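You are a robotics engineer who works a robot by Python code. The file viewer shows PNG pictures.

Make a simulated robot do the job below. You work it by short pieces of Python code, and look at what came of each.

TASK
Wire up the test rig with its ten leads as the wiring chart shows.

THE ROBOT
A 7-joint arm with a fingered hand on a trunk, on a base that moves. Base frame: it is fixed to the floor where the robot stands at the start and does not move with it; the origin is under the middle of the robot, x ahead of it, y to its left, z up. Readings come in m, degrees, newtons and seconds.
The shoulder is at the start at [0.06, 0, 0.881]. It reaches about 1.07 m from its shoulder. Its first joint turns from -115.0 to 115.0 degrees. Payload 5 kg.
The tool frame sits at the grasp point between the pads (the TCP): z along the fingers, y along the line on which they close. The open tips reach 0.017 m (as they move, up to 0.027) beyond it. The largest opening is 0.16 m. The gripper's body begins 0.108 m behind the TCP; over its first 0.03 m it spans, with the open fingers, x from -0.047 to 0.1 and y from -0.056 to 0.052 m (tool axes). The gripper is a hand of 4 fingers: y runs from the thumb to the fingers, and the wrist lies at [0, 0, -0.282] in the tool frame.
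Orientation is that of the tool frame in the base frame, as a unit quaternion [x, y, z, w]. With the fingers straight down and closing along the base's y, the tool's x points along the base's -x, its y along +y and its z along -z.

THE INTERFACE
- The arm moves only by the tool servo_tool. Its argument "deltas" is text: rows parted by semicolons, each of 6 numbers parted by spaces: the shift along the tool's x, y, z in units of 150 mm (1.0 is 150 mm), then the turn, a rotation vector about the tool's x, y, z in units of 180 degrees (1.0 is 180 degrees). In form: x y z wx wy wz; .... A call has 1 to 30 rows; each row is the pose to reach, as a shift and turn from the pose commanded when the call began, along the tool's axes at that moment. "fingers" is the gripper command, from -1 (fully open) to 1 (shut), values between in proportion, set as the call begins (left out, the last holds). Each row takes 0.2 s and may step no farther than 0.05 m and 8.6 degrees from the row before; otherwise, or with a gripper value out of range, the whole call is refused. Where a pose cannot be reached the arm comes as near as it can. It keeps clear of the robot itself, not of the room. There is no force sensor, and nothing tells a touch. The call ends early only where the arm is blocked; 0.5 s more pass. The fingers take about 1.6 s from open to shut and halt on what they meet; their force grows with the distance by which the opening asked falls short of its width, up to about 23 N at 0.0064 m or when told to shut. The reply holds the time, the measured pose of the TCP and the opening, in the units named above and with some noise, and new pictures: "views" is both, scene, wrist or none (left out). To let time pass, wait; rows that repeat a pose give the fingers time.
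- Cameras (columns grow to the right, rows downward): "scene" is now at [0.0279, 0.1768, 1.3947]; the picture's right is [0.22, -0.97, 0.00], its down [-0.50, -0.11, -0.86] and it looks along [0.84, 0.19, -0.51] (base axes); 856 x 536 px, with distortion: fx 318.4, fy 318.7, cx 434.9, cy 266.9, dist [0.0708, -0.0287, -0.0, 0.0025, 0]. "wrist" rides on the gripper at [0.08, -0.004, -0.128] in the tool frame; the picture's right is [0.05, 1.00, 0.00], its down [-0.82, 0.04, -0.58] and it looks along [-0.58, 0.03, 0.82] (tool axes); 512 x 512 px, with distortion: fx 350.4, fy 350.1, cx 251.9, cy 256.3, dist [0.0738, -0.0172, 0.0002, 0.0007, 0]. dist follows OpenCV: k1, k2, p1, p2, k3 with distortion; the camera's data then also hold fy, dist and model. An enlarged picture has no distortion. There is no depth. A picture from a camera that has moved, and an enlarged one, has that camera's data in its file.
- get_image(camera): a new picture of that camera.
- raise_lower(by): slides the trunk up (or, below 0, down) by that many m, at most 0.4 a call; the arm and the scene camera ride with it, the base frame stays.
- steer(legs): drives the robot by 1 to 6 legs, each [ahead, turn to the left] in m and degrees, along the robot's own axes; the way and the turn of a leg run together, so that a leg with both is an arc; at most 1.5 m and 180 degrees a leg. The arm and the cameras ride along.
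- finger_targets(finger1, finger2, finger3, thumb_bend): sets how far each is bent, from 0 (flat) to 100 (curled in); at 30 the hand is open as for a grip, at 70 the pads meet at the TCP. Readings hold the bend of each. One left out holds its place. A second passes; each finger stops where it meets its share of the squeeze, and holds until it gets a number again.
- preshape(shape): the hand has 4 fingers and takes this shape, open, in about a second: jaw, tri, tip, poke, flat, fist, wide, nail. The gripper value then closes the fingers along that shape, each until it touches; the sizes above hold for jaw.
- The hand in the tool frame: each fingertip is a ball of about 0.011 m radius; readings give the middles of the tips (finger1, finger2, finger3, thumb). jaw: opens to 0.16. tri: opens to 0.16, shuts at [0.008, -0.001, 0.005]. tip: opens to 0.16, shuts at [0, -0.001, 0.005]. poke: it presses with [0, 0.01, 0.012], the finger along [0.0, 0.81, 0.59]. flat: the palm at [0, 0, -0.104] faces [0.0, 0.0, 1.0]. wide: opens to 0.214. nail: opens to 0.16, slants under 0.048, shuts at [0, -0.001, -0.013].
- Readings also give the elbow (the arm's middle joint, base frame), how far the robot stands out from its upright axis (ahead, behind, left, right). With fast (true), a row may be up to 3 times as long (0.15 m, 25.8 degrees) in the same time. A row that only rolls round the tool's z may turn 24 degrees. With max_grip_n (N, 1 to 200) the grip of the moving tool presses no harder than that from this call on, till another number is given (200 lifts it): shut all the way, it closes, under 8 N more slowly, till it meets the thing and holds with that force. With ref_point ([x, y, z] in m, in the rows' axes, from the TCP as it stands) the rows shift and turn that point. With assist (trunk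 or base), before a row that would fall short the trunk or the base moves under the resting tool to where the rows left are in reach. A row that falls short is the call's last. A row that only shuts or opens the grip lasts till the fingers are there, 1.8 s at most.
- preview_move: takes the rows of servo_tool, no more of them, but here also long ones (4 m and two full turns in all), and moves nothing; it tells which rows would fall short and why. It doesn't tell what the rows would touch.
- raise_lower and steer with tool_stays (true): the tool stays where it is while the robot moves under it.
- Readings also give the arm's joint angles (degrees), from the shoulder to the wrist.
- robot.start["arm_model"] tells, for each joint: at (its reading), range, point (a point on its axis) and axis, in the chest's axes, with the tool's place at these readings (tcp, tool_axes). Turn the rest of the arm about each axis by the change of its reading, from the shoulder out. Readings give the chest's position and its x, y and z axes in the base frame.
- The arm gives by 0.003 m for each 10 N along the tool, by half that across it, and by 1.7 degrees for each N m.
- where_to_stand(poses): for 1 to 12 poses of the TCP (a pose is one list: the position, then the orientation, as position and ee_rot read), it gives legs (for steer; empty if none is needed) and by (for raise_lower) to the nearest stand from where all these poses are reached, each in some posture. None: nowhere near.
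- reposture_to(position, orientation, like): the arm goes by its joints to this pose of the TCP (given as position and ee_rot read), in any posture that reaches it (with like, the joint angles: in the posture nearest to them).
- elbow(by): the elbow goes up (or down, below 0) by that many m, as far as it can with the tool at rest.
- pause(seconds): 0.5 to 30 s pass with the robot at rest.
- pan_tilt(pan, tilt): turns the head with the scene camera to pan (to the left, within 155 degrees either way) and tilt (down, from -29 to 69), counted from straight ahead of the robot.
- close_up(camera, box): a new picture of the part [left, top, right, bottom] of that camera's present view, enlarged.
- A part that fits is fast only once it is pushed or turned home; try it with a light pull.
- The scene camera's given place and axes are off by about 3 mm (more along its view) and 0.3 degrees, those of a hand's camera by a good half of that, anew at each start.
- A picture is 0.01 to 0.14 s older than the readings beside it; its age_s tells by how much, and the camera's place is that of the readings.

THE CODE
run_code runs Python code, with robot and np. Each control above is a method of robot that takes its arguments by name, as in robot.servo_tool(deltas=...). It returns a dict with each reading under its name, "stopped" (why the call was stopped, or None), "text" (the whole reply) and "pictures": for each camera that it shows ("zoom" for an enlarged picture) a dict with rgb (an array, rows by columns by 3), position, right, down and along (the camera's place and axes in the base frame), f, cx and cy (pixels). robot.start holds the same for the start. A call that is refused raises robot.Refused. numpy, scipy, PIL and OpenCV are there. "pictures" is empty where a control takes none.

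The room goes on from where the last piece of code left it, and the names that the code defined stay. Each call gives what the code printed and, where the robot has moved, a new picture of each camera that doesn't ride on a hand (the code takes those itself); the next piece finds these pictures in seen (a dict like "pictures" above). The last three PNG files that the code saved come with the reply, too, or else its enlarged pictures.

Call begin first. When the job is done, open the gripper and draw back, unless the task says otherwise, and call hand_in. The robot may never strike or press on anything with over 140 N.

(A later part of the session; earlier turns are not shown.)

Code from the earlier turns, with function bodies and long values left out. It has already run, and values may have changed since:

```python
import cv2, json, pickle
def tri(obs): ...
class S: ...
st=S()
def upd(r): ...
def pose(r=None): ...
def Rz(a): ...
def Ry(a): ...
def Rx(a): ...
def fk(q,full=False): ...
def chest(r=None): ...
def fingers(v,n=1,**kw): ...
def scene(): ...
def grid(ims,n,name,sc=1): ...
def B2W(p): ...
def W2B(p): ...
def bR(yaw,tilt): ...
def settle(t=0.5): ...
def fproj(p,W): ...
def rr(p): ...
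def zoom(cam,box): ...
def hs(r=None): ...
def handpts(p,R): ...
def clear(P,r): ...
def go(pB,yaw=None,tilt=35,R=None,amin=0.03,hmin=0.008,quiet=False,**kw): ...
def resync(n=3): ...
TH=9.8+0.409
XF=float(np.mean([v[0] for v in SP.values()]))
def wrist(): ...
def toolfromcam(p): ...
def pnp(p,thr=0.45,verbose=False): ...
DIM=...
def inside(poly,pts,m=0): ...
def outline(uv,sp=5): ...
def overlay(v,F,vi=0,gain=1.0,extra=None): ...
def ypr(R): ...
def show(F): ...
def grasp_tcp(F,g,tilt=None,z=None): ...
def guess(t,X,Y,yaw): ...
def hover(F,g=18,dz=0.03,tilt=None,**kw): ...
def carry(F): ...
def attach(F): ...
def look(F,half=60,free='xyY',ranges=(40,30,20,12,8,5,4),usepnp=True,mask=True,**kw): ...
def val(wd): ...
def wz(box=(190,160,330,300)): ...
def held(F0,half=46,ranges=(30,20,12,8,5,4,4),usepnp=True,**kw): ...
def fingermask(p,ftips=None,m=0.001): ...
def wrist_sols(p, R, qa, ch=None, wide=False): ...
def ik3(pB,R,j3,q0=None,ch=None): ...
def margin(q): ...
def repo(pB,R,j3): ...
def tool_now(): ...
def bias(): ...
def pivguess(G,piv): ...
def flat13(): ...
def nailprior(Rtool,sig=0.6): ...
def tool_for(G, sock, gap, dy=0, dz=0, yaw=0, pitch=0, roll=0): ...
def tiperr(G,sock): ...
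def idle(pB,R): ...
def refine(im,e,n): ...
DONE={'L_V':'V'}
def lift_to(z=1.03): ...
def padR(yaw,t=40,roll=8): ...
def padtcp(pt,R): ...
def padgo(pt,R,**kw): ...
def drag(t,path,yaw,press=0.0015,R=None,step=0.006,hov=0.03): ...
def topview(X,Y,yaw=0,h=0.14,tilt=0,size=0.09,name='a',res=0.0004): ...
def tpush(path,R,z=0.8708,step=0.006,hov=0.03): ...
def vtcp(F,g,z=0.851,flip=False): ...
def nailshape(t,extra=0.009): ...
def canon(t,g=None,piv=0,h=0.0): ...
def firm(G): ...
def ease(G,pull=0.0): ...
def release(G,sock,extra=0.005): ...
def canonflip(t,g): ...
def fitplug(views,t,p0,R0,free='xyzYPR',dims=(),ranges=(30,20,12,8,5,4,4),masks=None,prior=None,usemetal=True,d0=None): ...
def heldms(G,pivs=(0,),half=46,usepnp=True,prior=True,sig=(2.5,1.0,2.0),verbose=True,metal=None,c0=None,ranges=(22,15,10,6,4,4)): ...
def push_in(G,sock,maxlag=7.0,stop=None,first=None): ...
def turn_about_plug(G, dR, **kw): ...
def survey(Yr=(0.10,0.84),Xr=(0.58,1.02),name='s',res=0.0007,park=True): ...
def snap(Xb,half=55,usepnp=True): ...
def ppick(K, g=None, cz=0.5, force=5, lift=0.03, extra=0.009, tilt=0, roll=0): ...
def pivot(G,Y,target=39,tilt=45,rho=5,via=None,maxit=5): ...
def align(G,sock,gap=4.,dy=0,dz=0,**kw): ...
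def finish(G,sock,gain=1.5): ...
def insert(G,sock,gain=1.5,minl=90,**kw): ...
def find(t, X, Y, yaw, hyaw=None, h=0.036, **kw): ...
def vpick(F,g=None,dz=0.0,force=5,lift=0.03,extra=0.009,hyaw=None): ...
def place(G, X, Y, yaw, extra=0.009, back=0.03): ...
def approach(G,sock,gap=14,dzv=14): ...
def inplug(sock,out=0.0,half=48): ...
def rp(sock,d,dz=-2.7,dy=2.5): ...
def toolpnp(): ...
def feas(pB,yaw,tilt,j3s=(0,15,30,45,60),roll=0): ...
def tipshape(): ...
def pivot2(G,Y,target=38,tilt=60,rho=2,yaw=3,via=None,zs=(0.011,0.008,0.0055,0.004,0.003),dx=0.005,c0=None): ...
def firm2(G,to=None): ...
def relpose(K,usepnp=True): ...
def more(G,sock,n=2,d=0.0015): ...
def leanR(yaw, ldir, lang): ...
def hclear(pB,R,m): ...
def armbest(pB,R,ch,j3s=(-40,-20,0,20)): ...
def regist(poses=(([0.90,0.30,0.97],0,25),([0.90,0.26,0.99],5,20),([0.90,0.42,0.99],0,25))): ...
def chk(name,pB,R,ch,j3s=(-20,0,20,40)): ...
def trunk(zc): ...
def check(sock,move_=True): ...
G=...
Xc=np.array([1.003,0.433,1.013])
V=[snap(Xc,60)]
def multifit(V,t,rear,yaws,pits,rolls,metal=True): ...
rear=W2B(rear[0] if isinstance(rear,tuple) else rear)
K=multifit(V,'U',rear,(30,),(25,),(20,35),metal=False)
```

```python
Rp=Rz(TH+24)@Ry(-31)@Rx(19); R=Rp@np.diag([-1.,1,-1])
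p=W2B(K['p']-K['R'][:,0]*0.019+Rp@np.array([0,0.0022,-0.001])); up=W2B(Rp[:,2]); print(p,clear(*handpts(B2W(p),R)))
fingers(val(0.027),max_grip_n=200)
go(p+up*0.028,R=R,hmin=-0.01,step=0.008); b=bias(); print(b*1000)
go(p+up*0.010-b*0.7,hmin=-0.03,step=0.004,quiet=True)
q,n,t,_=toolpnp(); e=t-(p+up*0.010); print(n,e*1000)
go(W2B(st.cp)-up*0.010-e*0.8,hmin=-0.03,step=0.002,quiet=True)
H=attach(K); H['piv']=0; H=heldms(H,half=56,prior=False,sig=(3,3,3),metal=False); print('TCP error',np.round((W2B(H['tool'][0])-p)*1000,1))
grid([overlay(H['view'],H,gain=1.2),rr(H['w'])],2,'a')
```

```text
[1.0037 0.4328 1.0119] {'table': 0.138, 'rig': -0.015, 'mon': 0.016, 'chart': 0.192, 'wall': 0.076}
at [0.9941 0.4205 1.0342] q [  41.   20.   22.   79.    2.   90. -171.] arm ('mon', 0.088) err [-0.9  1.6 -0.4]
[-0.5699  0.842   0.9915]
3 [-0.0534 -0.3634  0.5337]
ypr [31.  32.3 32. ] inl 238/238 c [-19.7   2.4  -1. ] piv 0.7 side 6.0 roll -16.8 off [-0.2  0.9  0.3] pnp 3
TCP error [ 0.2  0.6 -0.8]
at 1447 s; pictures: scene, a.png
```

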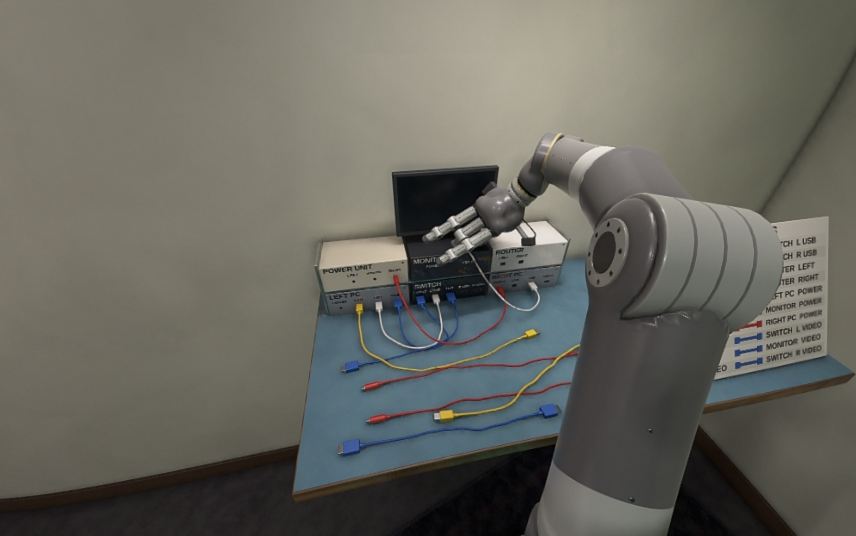

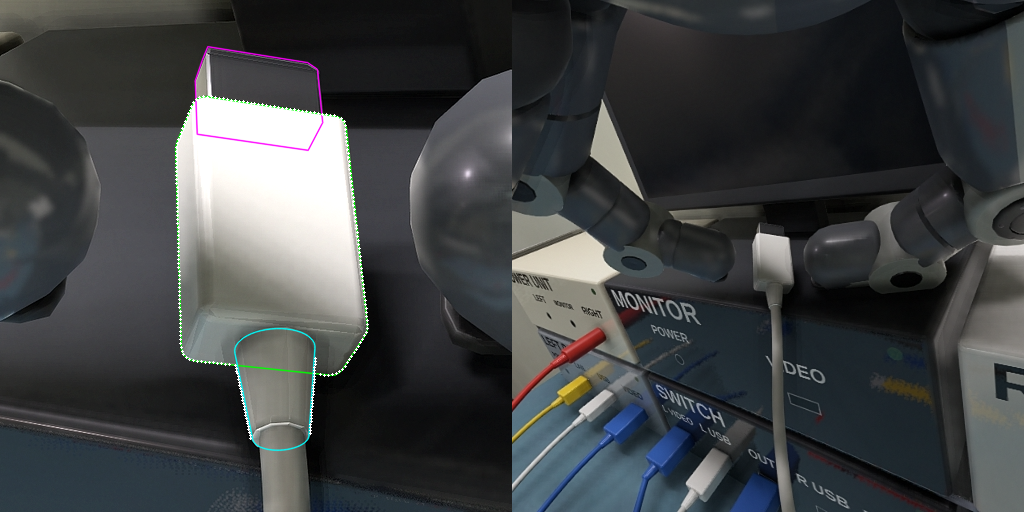

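```python
fingers(1,3,max_grip_n=5); hs()
cands=[heldms(canon('U',19.5,0,-1),half=52,sig=(2,1.5,2),metal=False),heldms(H,half=52,prior=False,sig=(2,1.5,2),metal=False)]
G=max(cands,key=lambda k:k['inl']); st.G=G
grid([overlay(G['view'],G,gain=1.0),rr(G['w'])],2,'a')
```

```text
w 0.0074 bend [19.0, 73.0, 12.0, 58.0] [[0.0305, 0.1041, -0.0005], [-0.0001, 0.0132, -0.0124], [-0.0304, 0.1122, -0.0037], [-0.001, -0.0188, -0.0125]]
ypr [24.8 30.2 32.1] inl 151/156 c [-19.9   2.9  -2.2] piv 1.2 side 0.4 roll -13.6 off [-0.2  0.8  0.1] pnp 3
ypr [24.8 30.3 32.2] inl 151/157 c [-19.9   2.9  -2.1] piv 1.1 side 0.4 roll -13.6 off [-0.1  0.8  0.1] pnp 3
at 1450 s; pictures: scene, a.png
```

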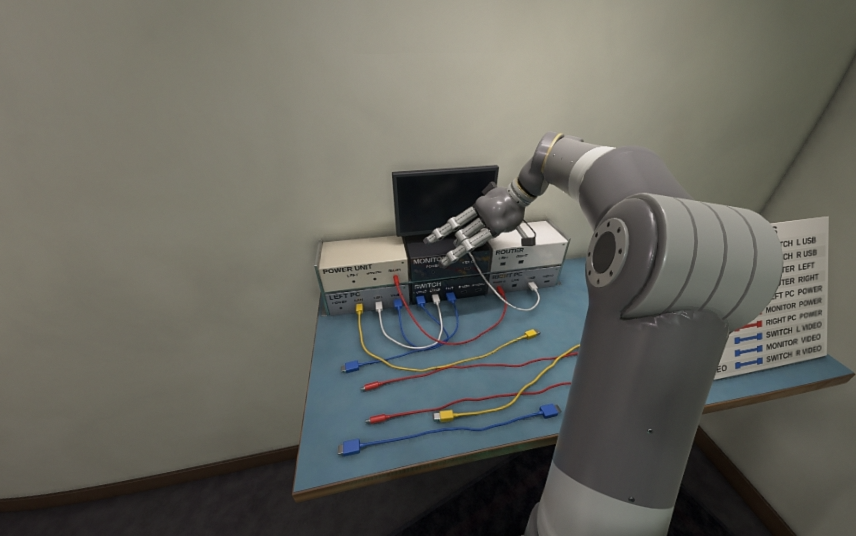

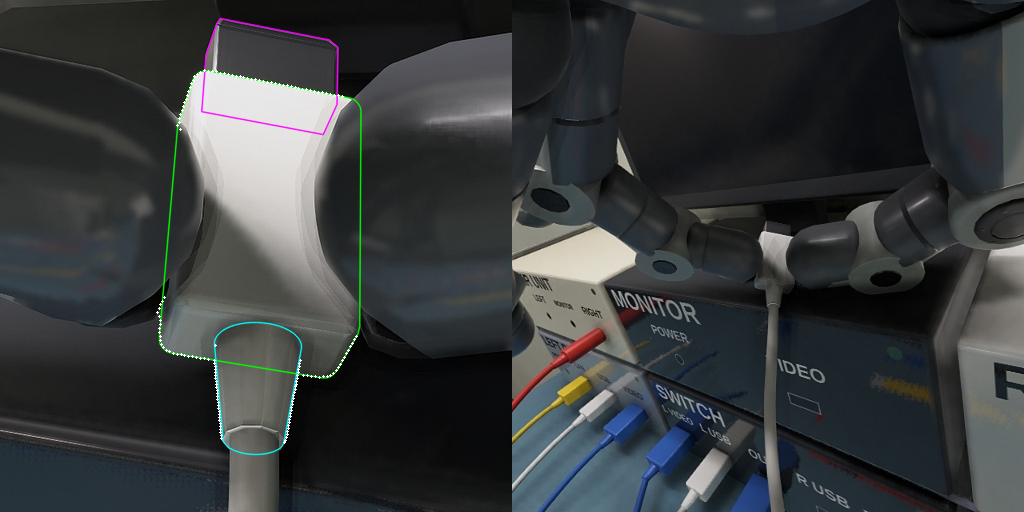

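```python
p=W2B(st.cp); go(p+up*0.012,step=0.004,hmin=-0.03,quiet=True)
go([0.95,0.415,1.02],R=bR(20,25)@Rx(-8),step=0.01,hmin=-0.02,quiet=True)
go([0.905,0.40,0.95],20,5,step=0.012,hmin=-0.01,quiet=True)
G=heldms(G,half=52,sig=(2,1.5,2),metal=False); i0=overlay(G['view'],G,gain=1.2)
go([0.897,0.40,0.875],20,0,step=0.01,hmin=-0.03,quiet=True); b=bias(); go(np.array([0.897,0.40,0.8562])-b*0.7,step=0.004,hmin=-0.03,quiet=True); print(bias()*1000,b*1000)
fingers(val(0.027),2,max_grip_n=200); go([0.90,0.402,0.887],step=0.006,hmin=-0.03,quiet=True)
F=look(guess('U',0.916,0.405,20),62,ranges=(50,35,25,15,10,6,4))
grid([i0,overlay(F['view'],F,gain=1.2),rr(F['w'])],3,'a')
```

```text
ypr [20.7  2.7 10.6] inl 142/147 c [-19.7   2.6  -2.2] piv 2.5 side 0.5 roll -10.4 off [-0.9  0.1 -0.1] pnp 3
[0.3434 0.377  2.8472] [-0.8408  0.4881 -0.2525]
U front [0.9174 0.403  0.8551] yaw,pitchup,roll [15.9 -0.   0. ] med 0.57 inl 183/205
at 1463 s; pictures: scene, a.png
```

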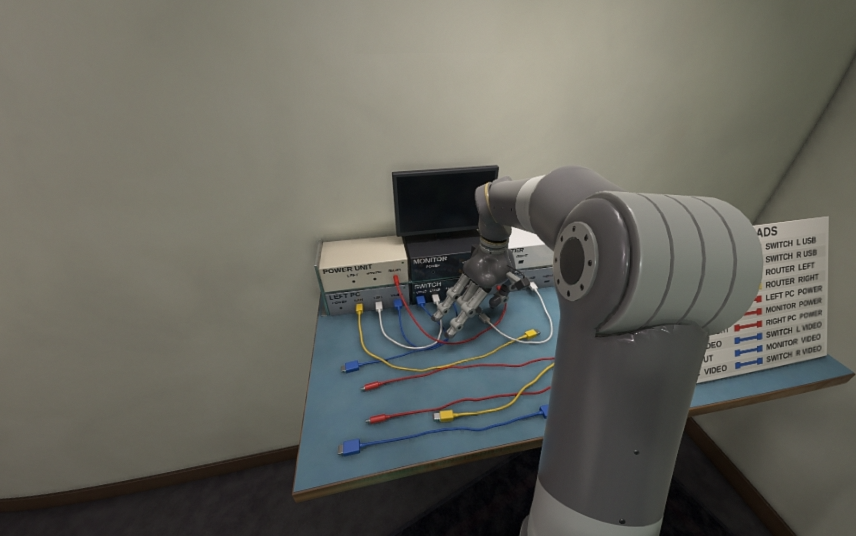

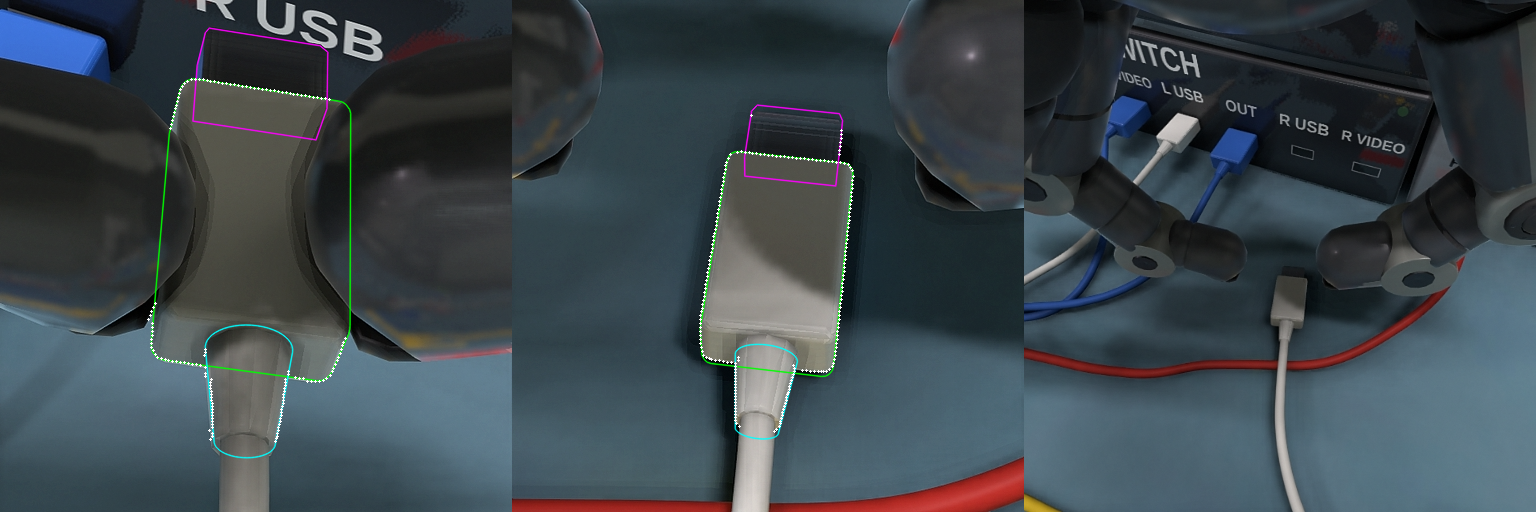

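```python
V=[F['view']]; V[0]['mask']=fingermask(V[0])
go([0.895,0.39,0.91],-20,10,quiet=True,hmin=0.0); V.append(snap([0.904,0.40,0.857],58))
K=fitplug(V,'U',F['p'],F['R'],free='xyzYPR',ranges=(35,25,15,10,6,4,4),masks=[v['mask'] for v in V]); show(K); print('pinch',W2B(K['p']-K['R'][:,0]*0.02))
grid([overlay(v,K,i,1.2) for i,v in enumerate(V)]+[rr(V[1]['raw'])],3,'a')
```

```text
U front [0.9168 0.4027 0.8554] yaw,pitchup,roll [16.  -6.1 -0.5] med 0.22 inl 449/450
pinch [0.8977 0.3973 0.8575]
at 1466 s; pictures: scene, a.png
```

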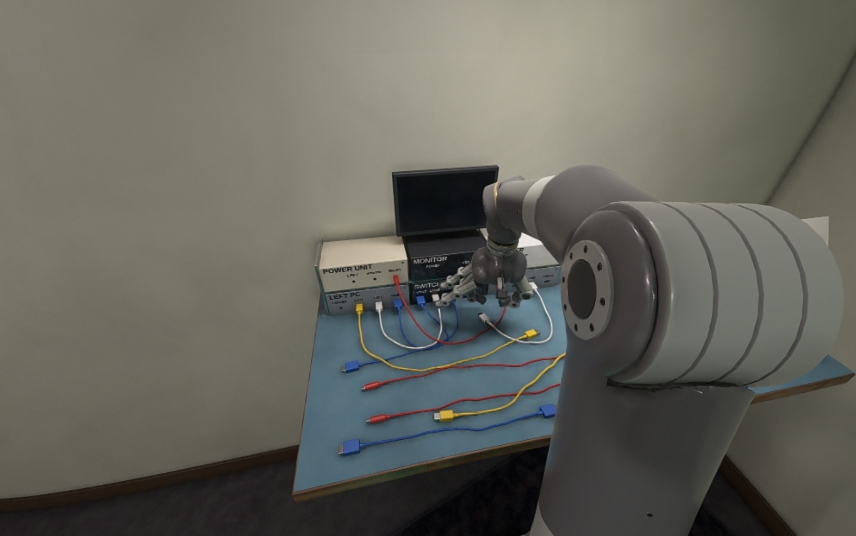

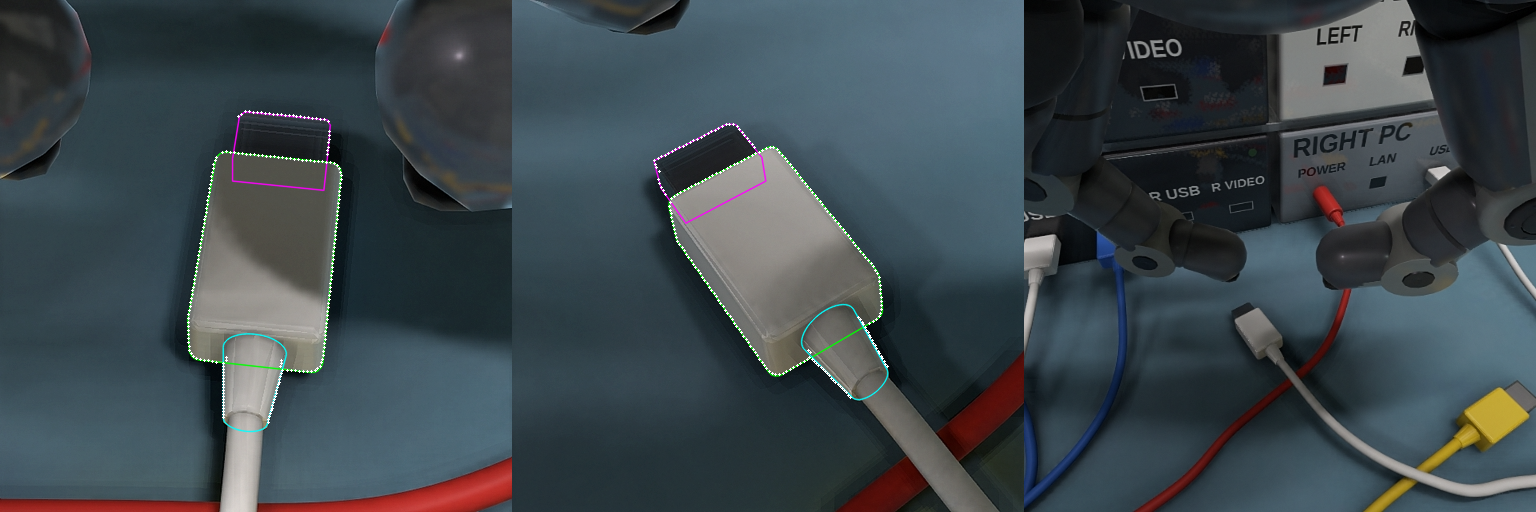

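```python
def gpick(K,c,R,extra=0.009,force=5,lift=0.03,usepnp=True,close=True,hov=0.022):
    t=K['t']; p=W2B(K['p']+K['R']@np.array(c)/1000); up=np.array([0,0,1.])
    fingers(val(DIM[t]['W']/1000+extra),max_grip_n=200)
    go(p+up*hov,R=R,hmin=-0.03,step=0.01,quiet=True)
    def meas():
        settle(); w=wrist(); q,n,x=pnp(w) if usepnp else (w,0,0); t_,R_=toolfromcam(q)
        return (W2B(t_) if n>=2 else W2B((2*t_+pose()[0])/3)),n
    t_,n=meas(); e=t_-(p+up*hov); go(W2B(st.cp)-up*(hov-0.007)-e*0.7,hmin=-0.03,step=0.005,quiet=True)
    t_,n=meas(); e=t_-(p+up*0.007); go(W2B(st.cp)-up*0.007-e*0.7,hmin=-0.03,step=0.003,quiet=True)
    for i in range(2):
        t_,n=meas(); e=t_-p; print('  grasp err',np.round(e*1000,1),n)
        if np.abs(e).max()<0.0008 or i==1: break
        go(W2B(st.cp)-np.clip(e,-0.002,0.002)*0.8,hmin=-0.03,quiet=True)
    H=attach(K); H['tp']=st.cR.T@(K['p']-B2W(t_)); a=H['tR'][:,0]; H['piv']=np.degrees(np.arctan2(a[2],-a[0]))
    H=heldms(H,half=54,prior=False,sig=(1.5,1.5,1.5),usepnp=usepnp); H['i0']=overlay(H['view'],H,gain=1.2)
    if not close: return H
    fingers(1,3,max_grip_n=force); hs(); i0=H['i0']
    if lift: go(W2B(st.cp)+up*lift,hmin=-0.03,step=0.006,quiet=True)
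    G=heldms(canon(t,-H['c'][0],H['piv'],H['c'][2]),half=52,usepnp=usepnp,sig=(2,1.5,1.5)); G['i0']=i0; return G
go([0.897,0.40,0.90],16,0,quiet=True,hmin=-0.01)
G=gpick(K,(-20.3,2.0,0.3),bR(16,0)); st.G=G
grid([G['i0'],overlay(G['view'],G,gain=1.2),rr(G['w'])],3,'a')
```

```text
grasp err [ 0.4 -0.2 -0.4] 2
ypr [16.1 -6.4 -0.1] inl 291/291 c [-19.4   1.7  -0.4] piv 6.4 side 0.3 roll 0.1 off [-0.2  0.3 -0.5] pnp 2
w 0.0064 bend [14.0, 73.0, 16.0, 58.0] [[0.0296, 0.1103, -0.0038], [-0.0003, 0.0133, -0.0117], [-0.0303, 0.1079, -0.002], [0.0, -0.0186, -0.0122]]
ypr [15.9 -4.3  0.6] inl 191/194 c [-19.6   2.5   0.2] piv 4.5 side 0.1 roll -0.4 off [-0.2  0.2 -1.1] pnp 2
at 1477 s; pictures: scene, a.png
```

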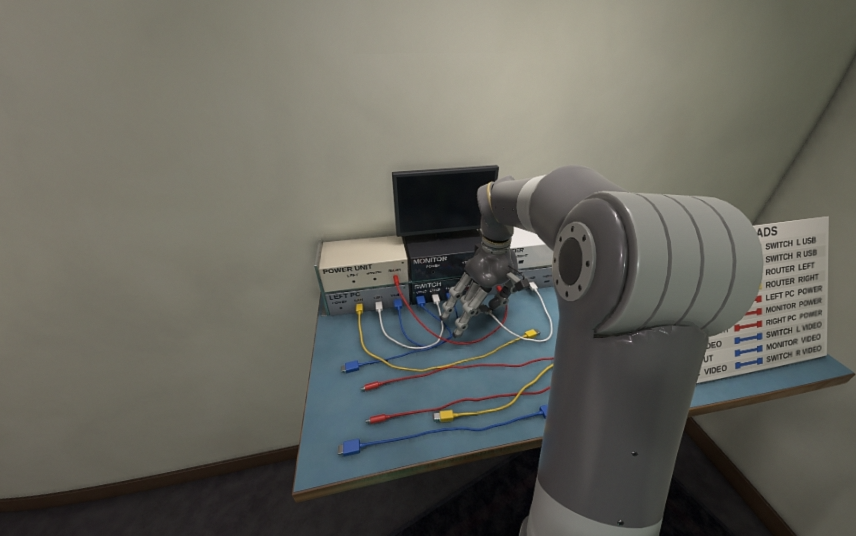

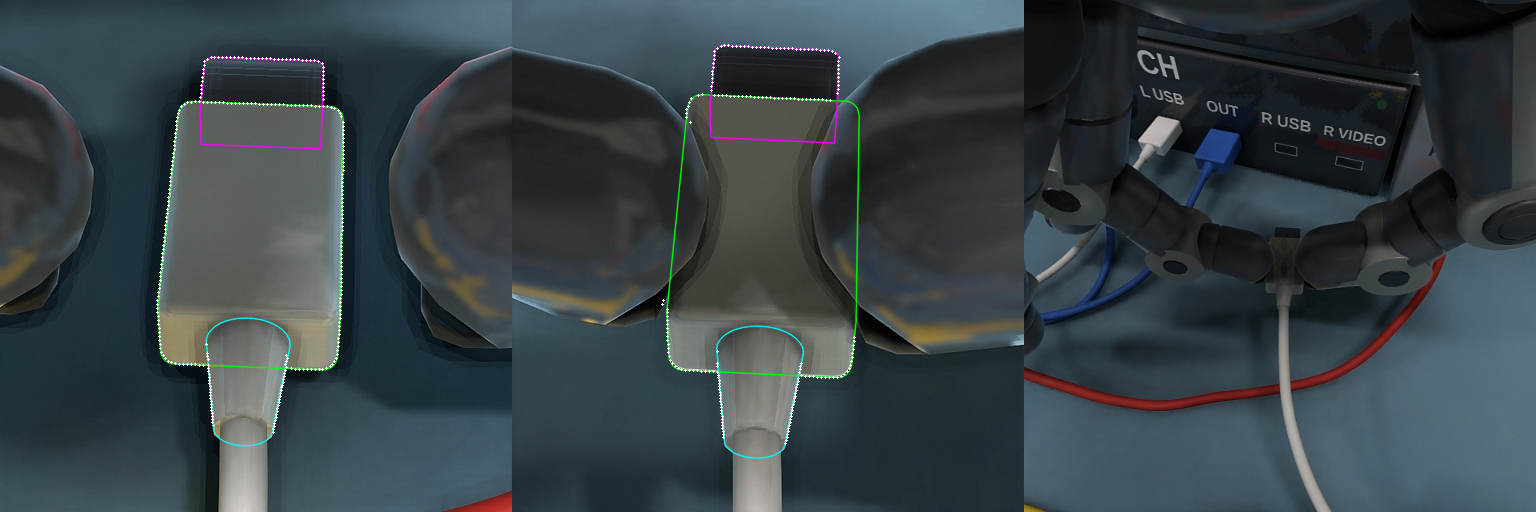

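```python
G,ims=pivot(G,0.41,target=34,tilt=50,rho=3,via=[([0.895,0.40,0.97],5,15)],maxit=0); st.G=G; hs()
grid(ims[:1]+[rr(G['w'])],2,'a')
```

```text
ypr [ 0.4 18.7  0. ] inl 76/84 c [-17.8   2.6   0.9] piv 31.4 side -1.2 roll 2.5 off [1.  0.2 1.1] pnp 2
w 0.0063 bend [22.0, 73.0, 22.0, 58.0] [[0.0298, 0.1, 0.0021], [-0.0003, 0.0133, -0.0117], [-0.03, 0.101, 0.0016], [0.0, -0.0186, -0.0122]]
at 1485 s; pictures: scene, a.png
```

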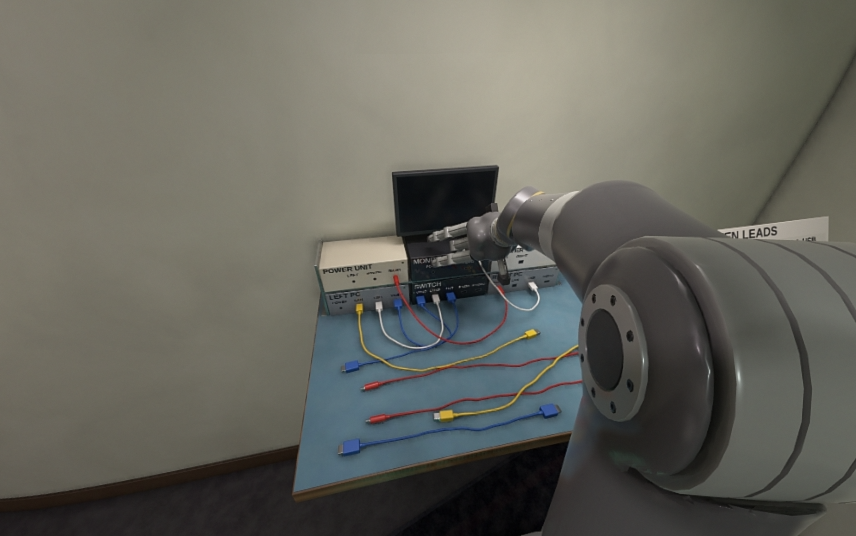

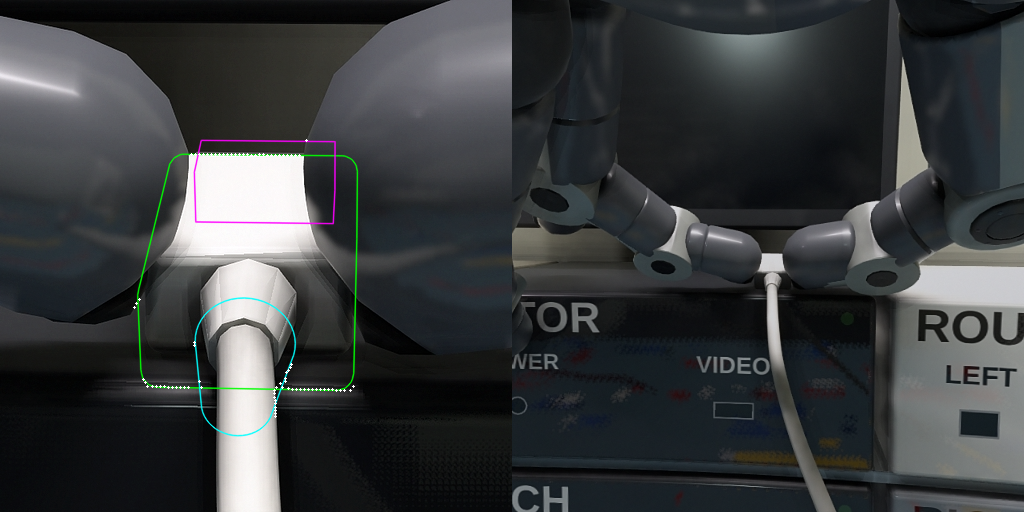

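```python
fingers(1,3,max_grip_n=200); hs(); p=W2B(st.cp)
go([p[0]-0.001,p[1],p[2]+0.008],step=0.002,hmin=-0.03,quiet=True)
G=heldms(canon('U',20,37,-0.2),(0,-4,3),sig=(1.5,1,1.5),ranges=(14,10,6,4,4)); st.G=G
grid([overlay(G['view'],G,gain=1.2),rr(G['w'])],2,'a')
```

```text
w 0.0061 bend [24.0, 73.0, 25.0, 58.0] [[0.0299, 0.0975, 0.0045], [-0.0003, 0.0133, -0.0117], [-0.0297, 0.0972, 0.0042], [0.0, -0.0186, -0.0122]]
ypr [ 2.  12.7  1.5] inl 88/91 c [-21.9   2.5   0.4] piv 37.4 side 0.1 roll 0.6 off [ 0.6 -0.4 -0. ] pnp 2
at 1488 s; pictures: scene, a.png
```

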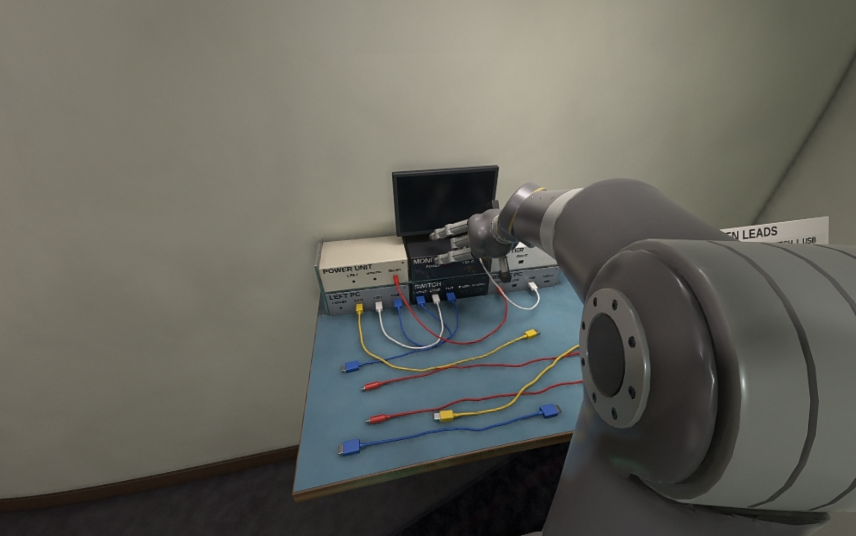

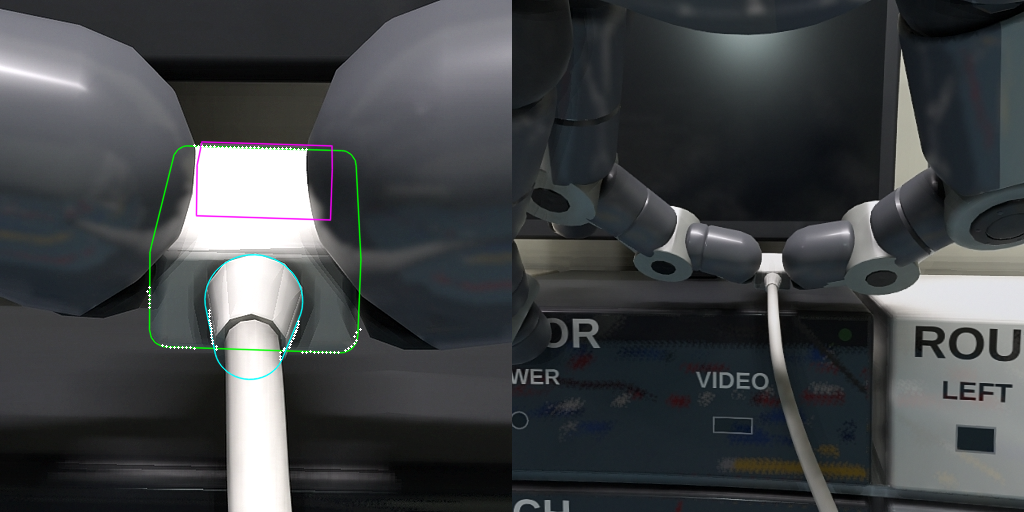

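```python
go([0.998,0.41,1.02],step=0.004,hmin=-0.03,quiet=True); go([XF-0.045,0.41,1.015],step=0.012,hmin=-0.03,quiet=True); flat13()
go([0.94,0.425,0.96],0,37,step=0.012,hmin=-0.01); G=heldms(G,(0,-3),sig=(1,1,1),ranges=(14,10,6,4,4)); st.G=G
if G['inl']>70 and 31<G['piv']<44:
    sock='S_RU'; G=insert(G,sock,gain=1.2,minl=70); st.G=G
else: grid([overlay(G['view'],G,gain=1.2),rr(G['w'])],2,'a')
```

```text
at [0.9401 0.4253 0.9594] q [  32.   -5.   19.  119.    9.   36. -125.] arm ('table', 0.154) err [ 0.1  0.3 -0.6]
ypr [0.4 0.1 0.5] inl 98/102 c [-22.    2.4   0.6] piv 36.8 side 0.4 roll -0.4 off [ 0.5 -0.3 -0.7] pnp 6
finger3 to face -3.0 mm, finger1 over bench 8.3 mm
ypr [0.3 0.  0.4] inl 103/103 c [-22.2   2.3   0.6] piv 36.8 side 0.9 roll -0.7 off [ 0.1  0.7 -0.8] pnp 2
tip [-13.7327   0.9078  -0.8109] q [  29.    2.   19.  126.   12.   20. -120.]
ypr [-0.7 -0.1  0.1] inl 105/105 c [-22.1   2.4   0.6] piv 36.9 side 0.4 roll -0.4 off [-0.  -0.5 -0.5] pnp 2
  tip [-4.23 -1.35  0.04]
ypr [-0.3  0.   0.2] inl 103/103 c [-22.2   2.4   0.6] piv 36.8 side 0.7 roll -0.5 off [-1.   0.3 -0.8] pnp 2
  tip [-5.08  0.73 -0.25]
ypr [-0.3  0.   0.2] inl 103/103 c [-22.2   2.4   0.6] piv 36.8 side 0.7 roll -0.5 off [-1.   0.9 -1. ] pnp 2
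  tip [-5.07  0.73 -0.26]
  cmd 0.5 tip [0.6 0.3 0.1] ypr [-0.6 -0.4  0.2] c [-22.2   2.4   0.6] piv 37.2 inl 103/103 off [-0.9  0.6 -0.3]
  cmd 2.5 tip [2.8 0.  0.4] ypr [-0.4 -0.6  0.2] c [-22.1   2.4   0.6] piv 37.4 inl 103/103 off [-0.6  0.3 -0. ]
  cmd 4.5 tip [2.8 0.2 0.2] ypr [-0.3 -1.3  0.4] c [-22.1   2.3   0.6] piv 37.9 inl 102/102 off [-2.5  0.3  0.2]
  cmd 6.5 tip [4.  0.2 0.2] ypr [ 0.  -1.4  0.8] c [-22.    2.3   0.6] piv 38.1 inl 103/103 off [-3.2  0.2  0.2]
  cmd 8.5 tip [ 5.6 -0.   0.1] ypr [-0.3 -1.1  0.4] c [-22.    2.4   0.6] piv 37.9 inl 103/103 off [-3.7  0.1 -0.1]
  cmd 10.5 tip [7.7 0.2 0.2] ypr [-0.2 -1.3  0.1] c [-22.    2.3   0.6] piv 38.0 inl 104/104 off [-3.5  0.3  0.2]
  cmd 12.5 tip [ 7.8  0.5 -0.1] ypr [-0.1 -1.8 -0.3] c [-22.    2.4   0.7] piv 38.7 inl 101/101 off [-5.5  0.6  0.2]
home
after light pull [8.7 0.4 0.1] [1.6 1.  0.1]
w 0.0203 bend [1.0, 70.0, 0.0, 56.0] [[0.0302, 0.1253, -0.0144], [0.0002, 0.0214, -0.0122], [-0.0301, 0.1256, -0.0161], [0.0002, -0.0231, -0.0151]]
U front [0.9937 0.4283 0.8748] yaw,pitchup,roll [-0.5 -0.6 -0.3] med 0.11 inl 166/166
S_RU front vs face mm [ 0.3  0.6 -0.1]
at 1519 s; pictures: scene, a.png
```

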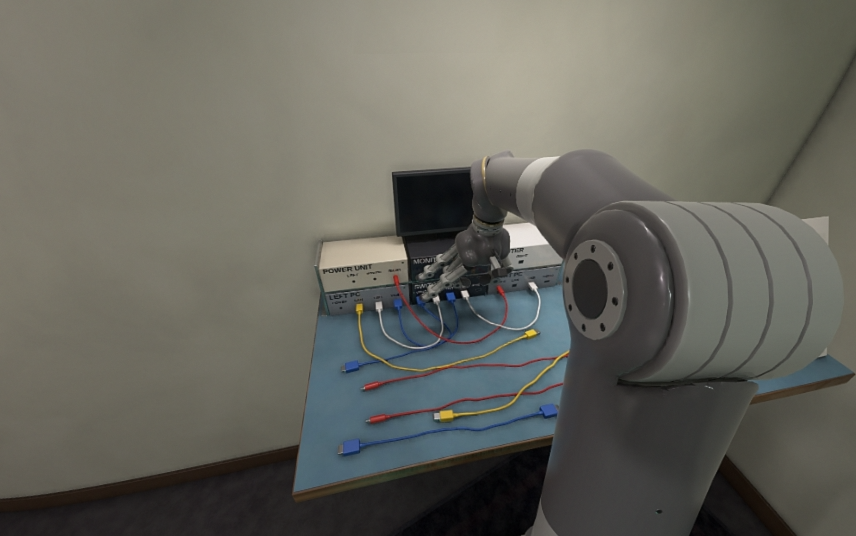

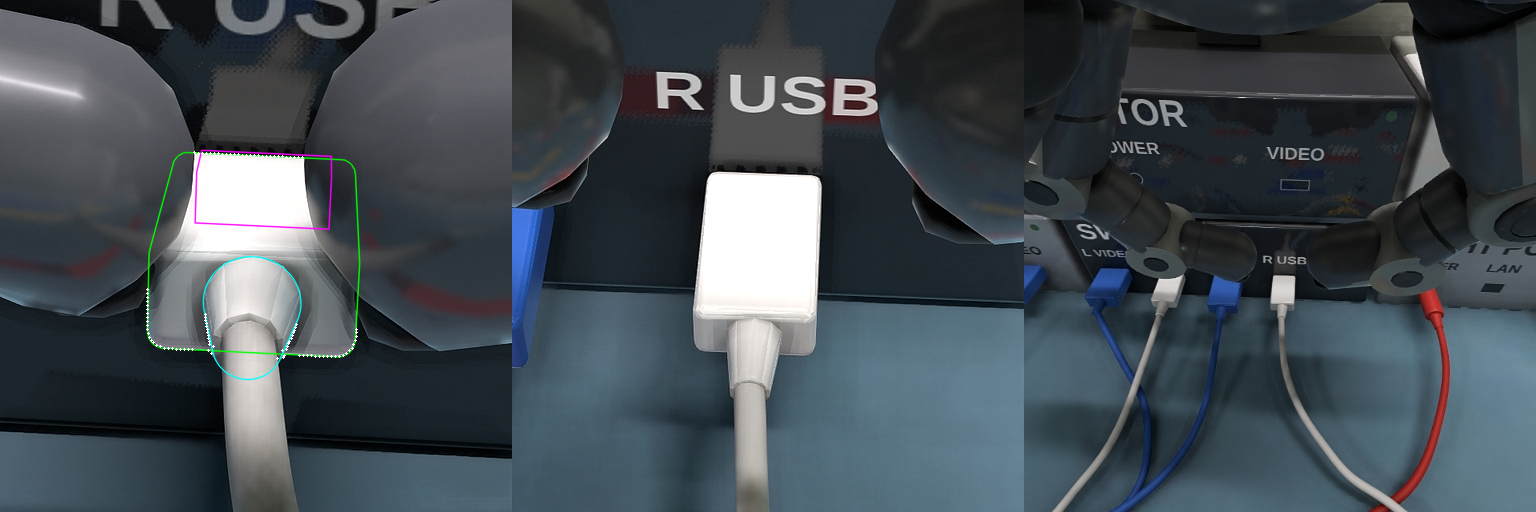

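```python
DONE['S_RU']='U'; DONE['RP_U']='U'
def wristpic(half=75):
    s=scene(); q=np.array(st.r['joint angles']); c,C=chest(); _,_,P,Ax=fk(q,True); P=P@C.T+c; Ax=Ax@C.T
    uv=fproj(s,P[5][None])[0]; z=zoom('scene',[uv[0]-half,uv[1]-half*0.626,uv[0]+half,uv[1]+half*0.626]); im=z['rgb'].copy()
    v=P[5]-z['position']; v/=np.linalg.norm(v); e1=np.cross(v,[0,0,1.]); e1/=np.linalg.norm(e1); e2=np.cross(v,e1); th=np.linspace(0,2*np.pi,60)
    for r_,col in((0.04,(0,255,0)),(0.05,(255,255,0)),(0.06,(255,0,0))):
        cv2.polylines(im,[fproj(z,P[5]+r_*(np.cos(th)[:,None]*e1+np.sin(th)[:,None]*e2)).astype(np.int32)],True,col,1,cv2.LINE_AA)
    a,b=fproj(z,np.array([P[5],P[5]+Ax[5]*0.06])).astype(int); cv2.line(im,tuple(a),tuple(b),(0,255,255),1); print(np.round(q),'axis.view %.2f'%(Ax[5]@v),W2B(P[5]),W2B(Ax[5]))
    return im
ims=[]
go([0.88,0.45,1.0],0,15,quiet=True); ims.append(wristpic())
go([0.90,0.70,1.0],0,28,quiet=True); ims.append(wristpic())
go([0.90,0.70,1.0],35,45,quiet=True); ims.append(wristpic())
go([0.90,0.66,1.0],-30,45,quiet=True); ims.append(wristpic())
grid(ims,2,'a',0.8)
```

```text
[  33.   -3.   24.  104.  -17.   76. -121.] axis.view 0.32 [0.8082 0.45   1.2658] [ 0.561   0.7416 -0.3679]
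[ 19.  -3.  45. 106. -29.  60. -74.] axis.view 0.34 [0.7684 0.6989 1.243 ] [ 0.0143  0.8329 -0.5532]
[   2.  -11.   13.  122.   29.   36. -148.] axis.view 0.18 [0.7367 0.5859 1.1931] [0.4565 0.8726 0.1736]
Traceback (most recent call last):
  File "code165", line 14, in <module>
    go([0.90,0.66,1.0],-30,45,quiet=True); ims.append(wristpic())
    ~~^^^^^^^^^^^^^^^^^^^^^^^^^^^^^^^^^^^
  File "code28", line 15, in go
    raise RuntimeError(f'path refused: ikerr {e:.3f} arm {a} hand {h} q {q.round(0)}')
RuntimeError: path refused: ikerr 0.006 arm ('table', 0.153) hand ('rig', 0.027) q [ 56. -18.  81. 112. -42.  57. -33.]
at 1525 s; pictures: scene, 2371_zoom.png, 2374_zoom.png, 2377_zoom.png
```

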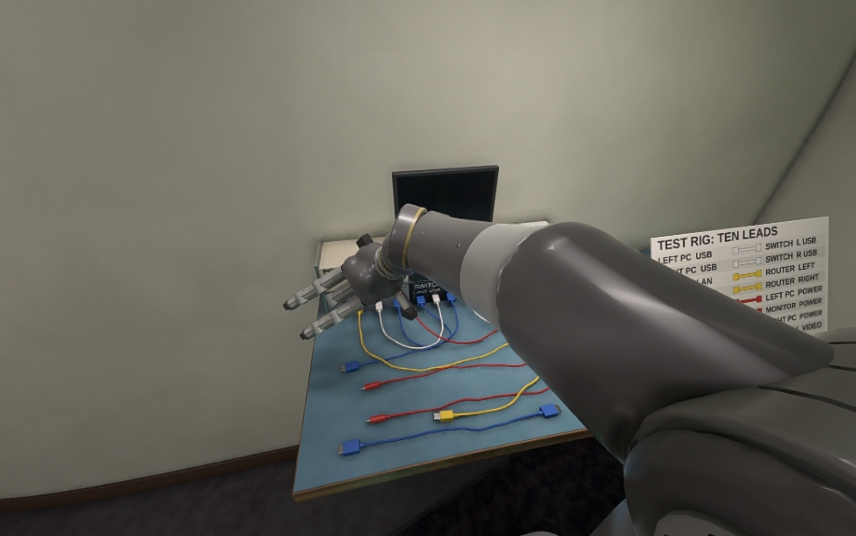

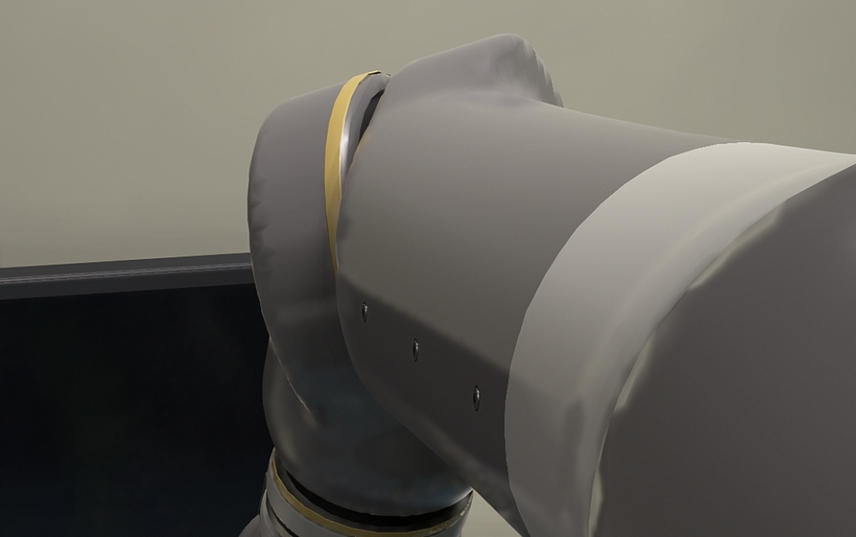

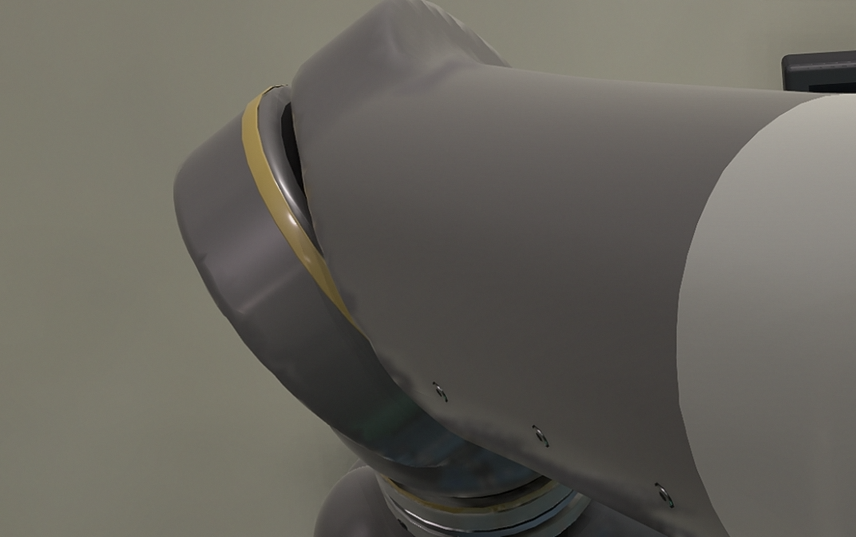

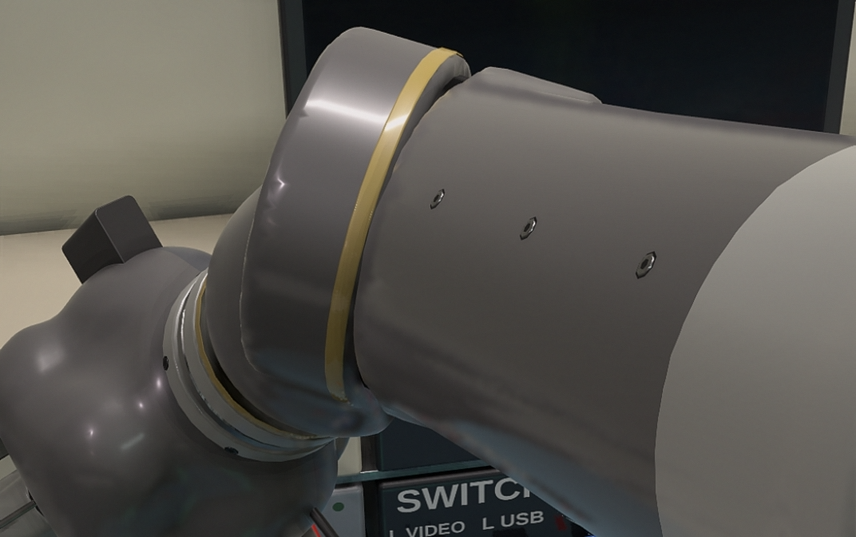

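```python
go([0.90,0.55,1.0],10,25,quiet=True); go([0.90,0.33,0.98],10,15,quiet=True); ims.append(wristpic())
grid(ims,2,'a',0.8)
```

```text
[  28.    6.    4.   98.  -12.   76. -148.] axis.view 0.34 [0.8269 0.3167 1.2449] [ 0.7462  0.6011 -0.2862]
at 1530 s; pictures: scene, a.png
```

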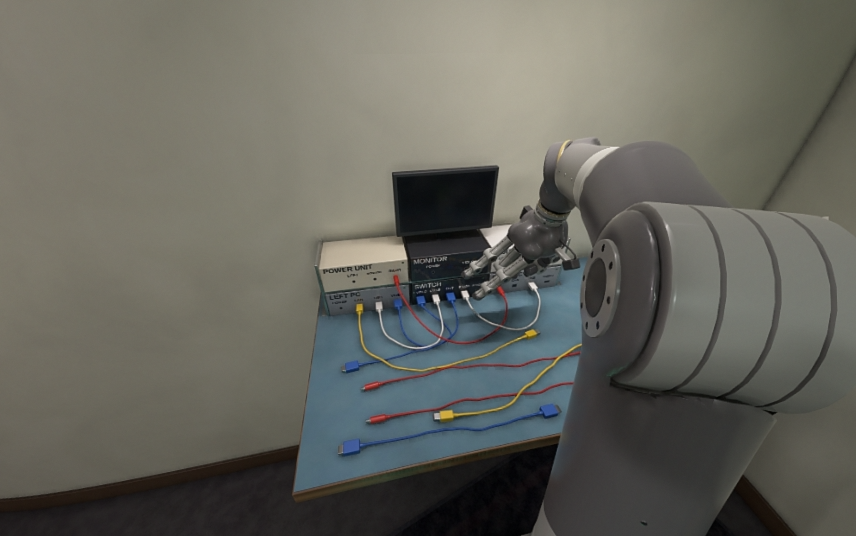

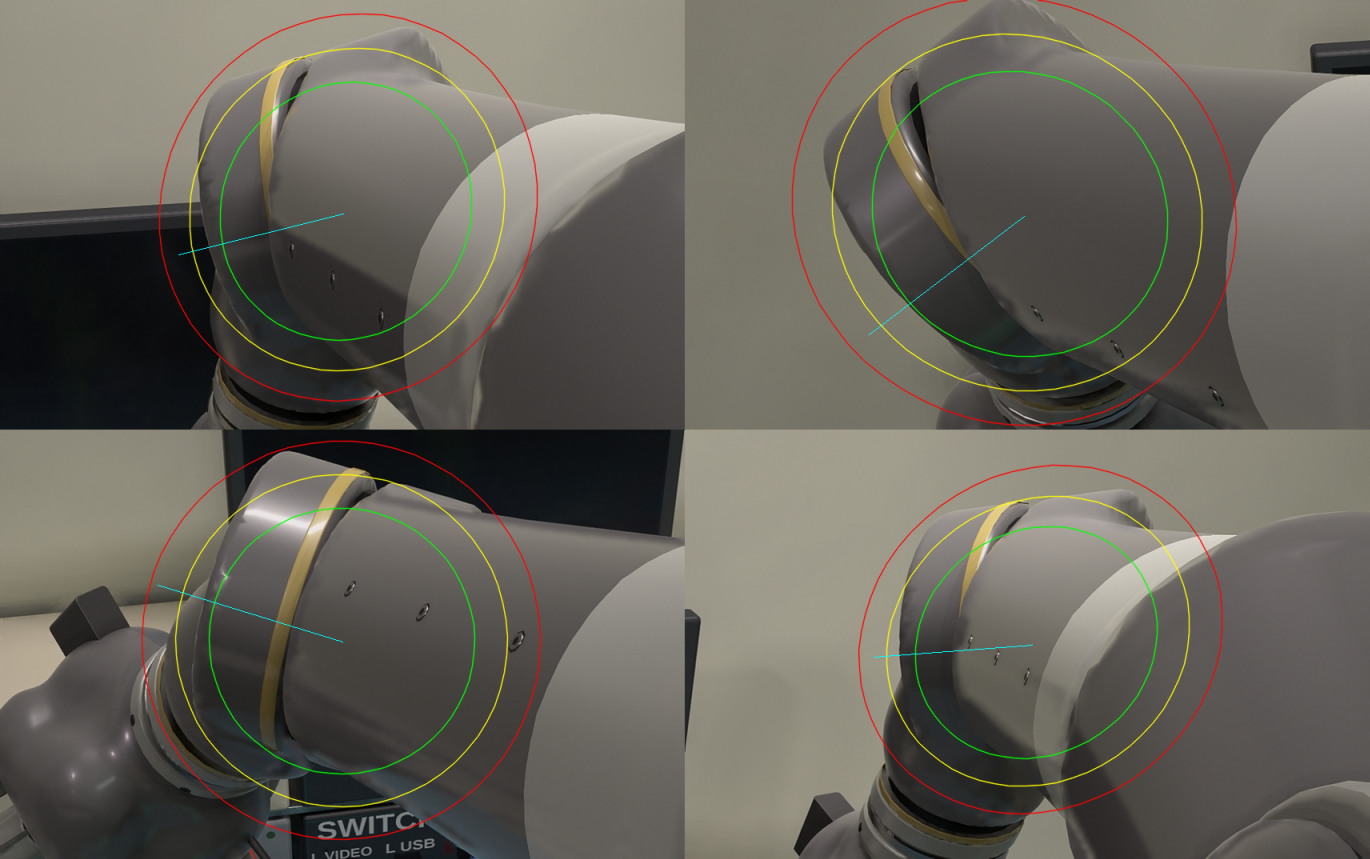

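```python
go([0.90,0.42,1.06],5,10,quiet=True); trunk(1.0)
r=upd(robot.steer(legs=[[-0.14,0]])); print(r['stopped'],r['robot x, y, heading'],W2B(chest()[0])); resync(3)
survey(Yr=(0.0,0.84))
c,C=chest(); ch=(c,C)
chk('B1L',[0.66,0.718,0.856],bR(90,35),ch,j3s=(20,40,60,80,100))
for t_ in (22,25): chk('RP_V',[0.955,0.189,0.875],bR(0,t_),ch)
```

```text
trunk None [0.3371 0.5043 0.9969] [-1.4 -0.6 -0.4] [  23.    4.   12.   98.  -21.   81. -129.]
None [0.1058, 0.5312, 10.3] [0.1977 0.5044 0.9973]
q [  39.    9.   -6.   68.  -29.  107. -139.]
B1L  | 20: j4 127 j5 31 j6 52 j7 140 ta185 | 40: j4 127 j5 26 j6 48 j7 146 ta186 | 60: j4 127 j5 15 j6 43 j7 159 ta184 | 80: j4 127 j5 -19 j6 39 j7 -168 ta183 | 100: j4 127 j5 -81 j6 68 j7 -132 ta172 hand-chart 0.408
RP_V  | -20: j4 69 j5 14 j6 60 j7 -151 ch-4 | 0: j4 69 j5 -1 j6 57 j7 -140 ch-6 | 20: j4 69 j5 -20 j6 56 j7 -129 ch-6 | 40: j4 69 j5 -40 j6 59 j7 -119 ch-5 hand-chart 0.05
RP_V  | -20: j4 73 j5 19 j6 56 j7 -153 ch-8 | 0: j4 73 j5 3 j6 52 j7 -142 ch-12 | 20: j4 73 j5 -15 j6 50 j7 -130 ch-15 | 40: j4 73 j5 -37 j6 53 j7 -118 ch-15 hand-chart 0.044
at 1542 s; pictures: scene, s.png
```

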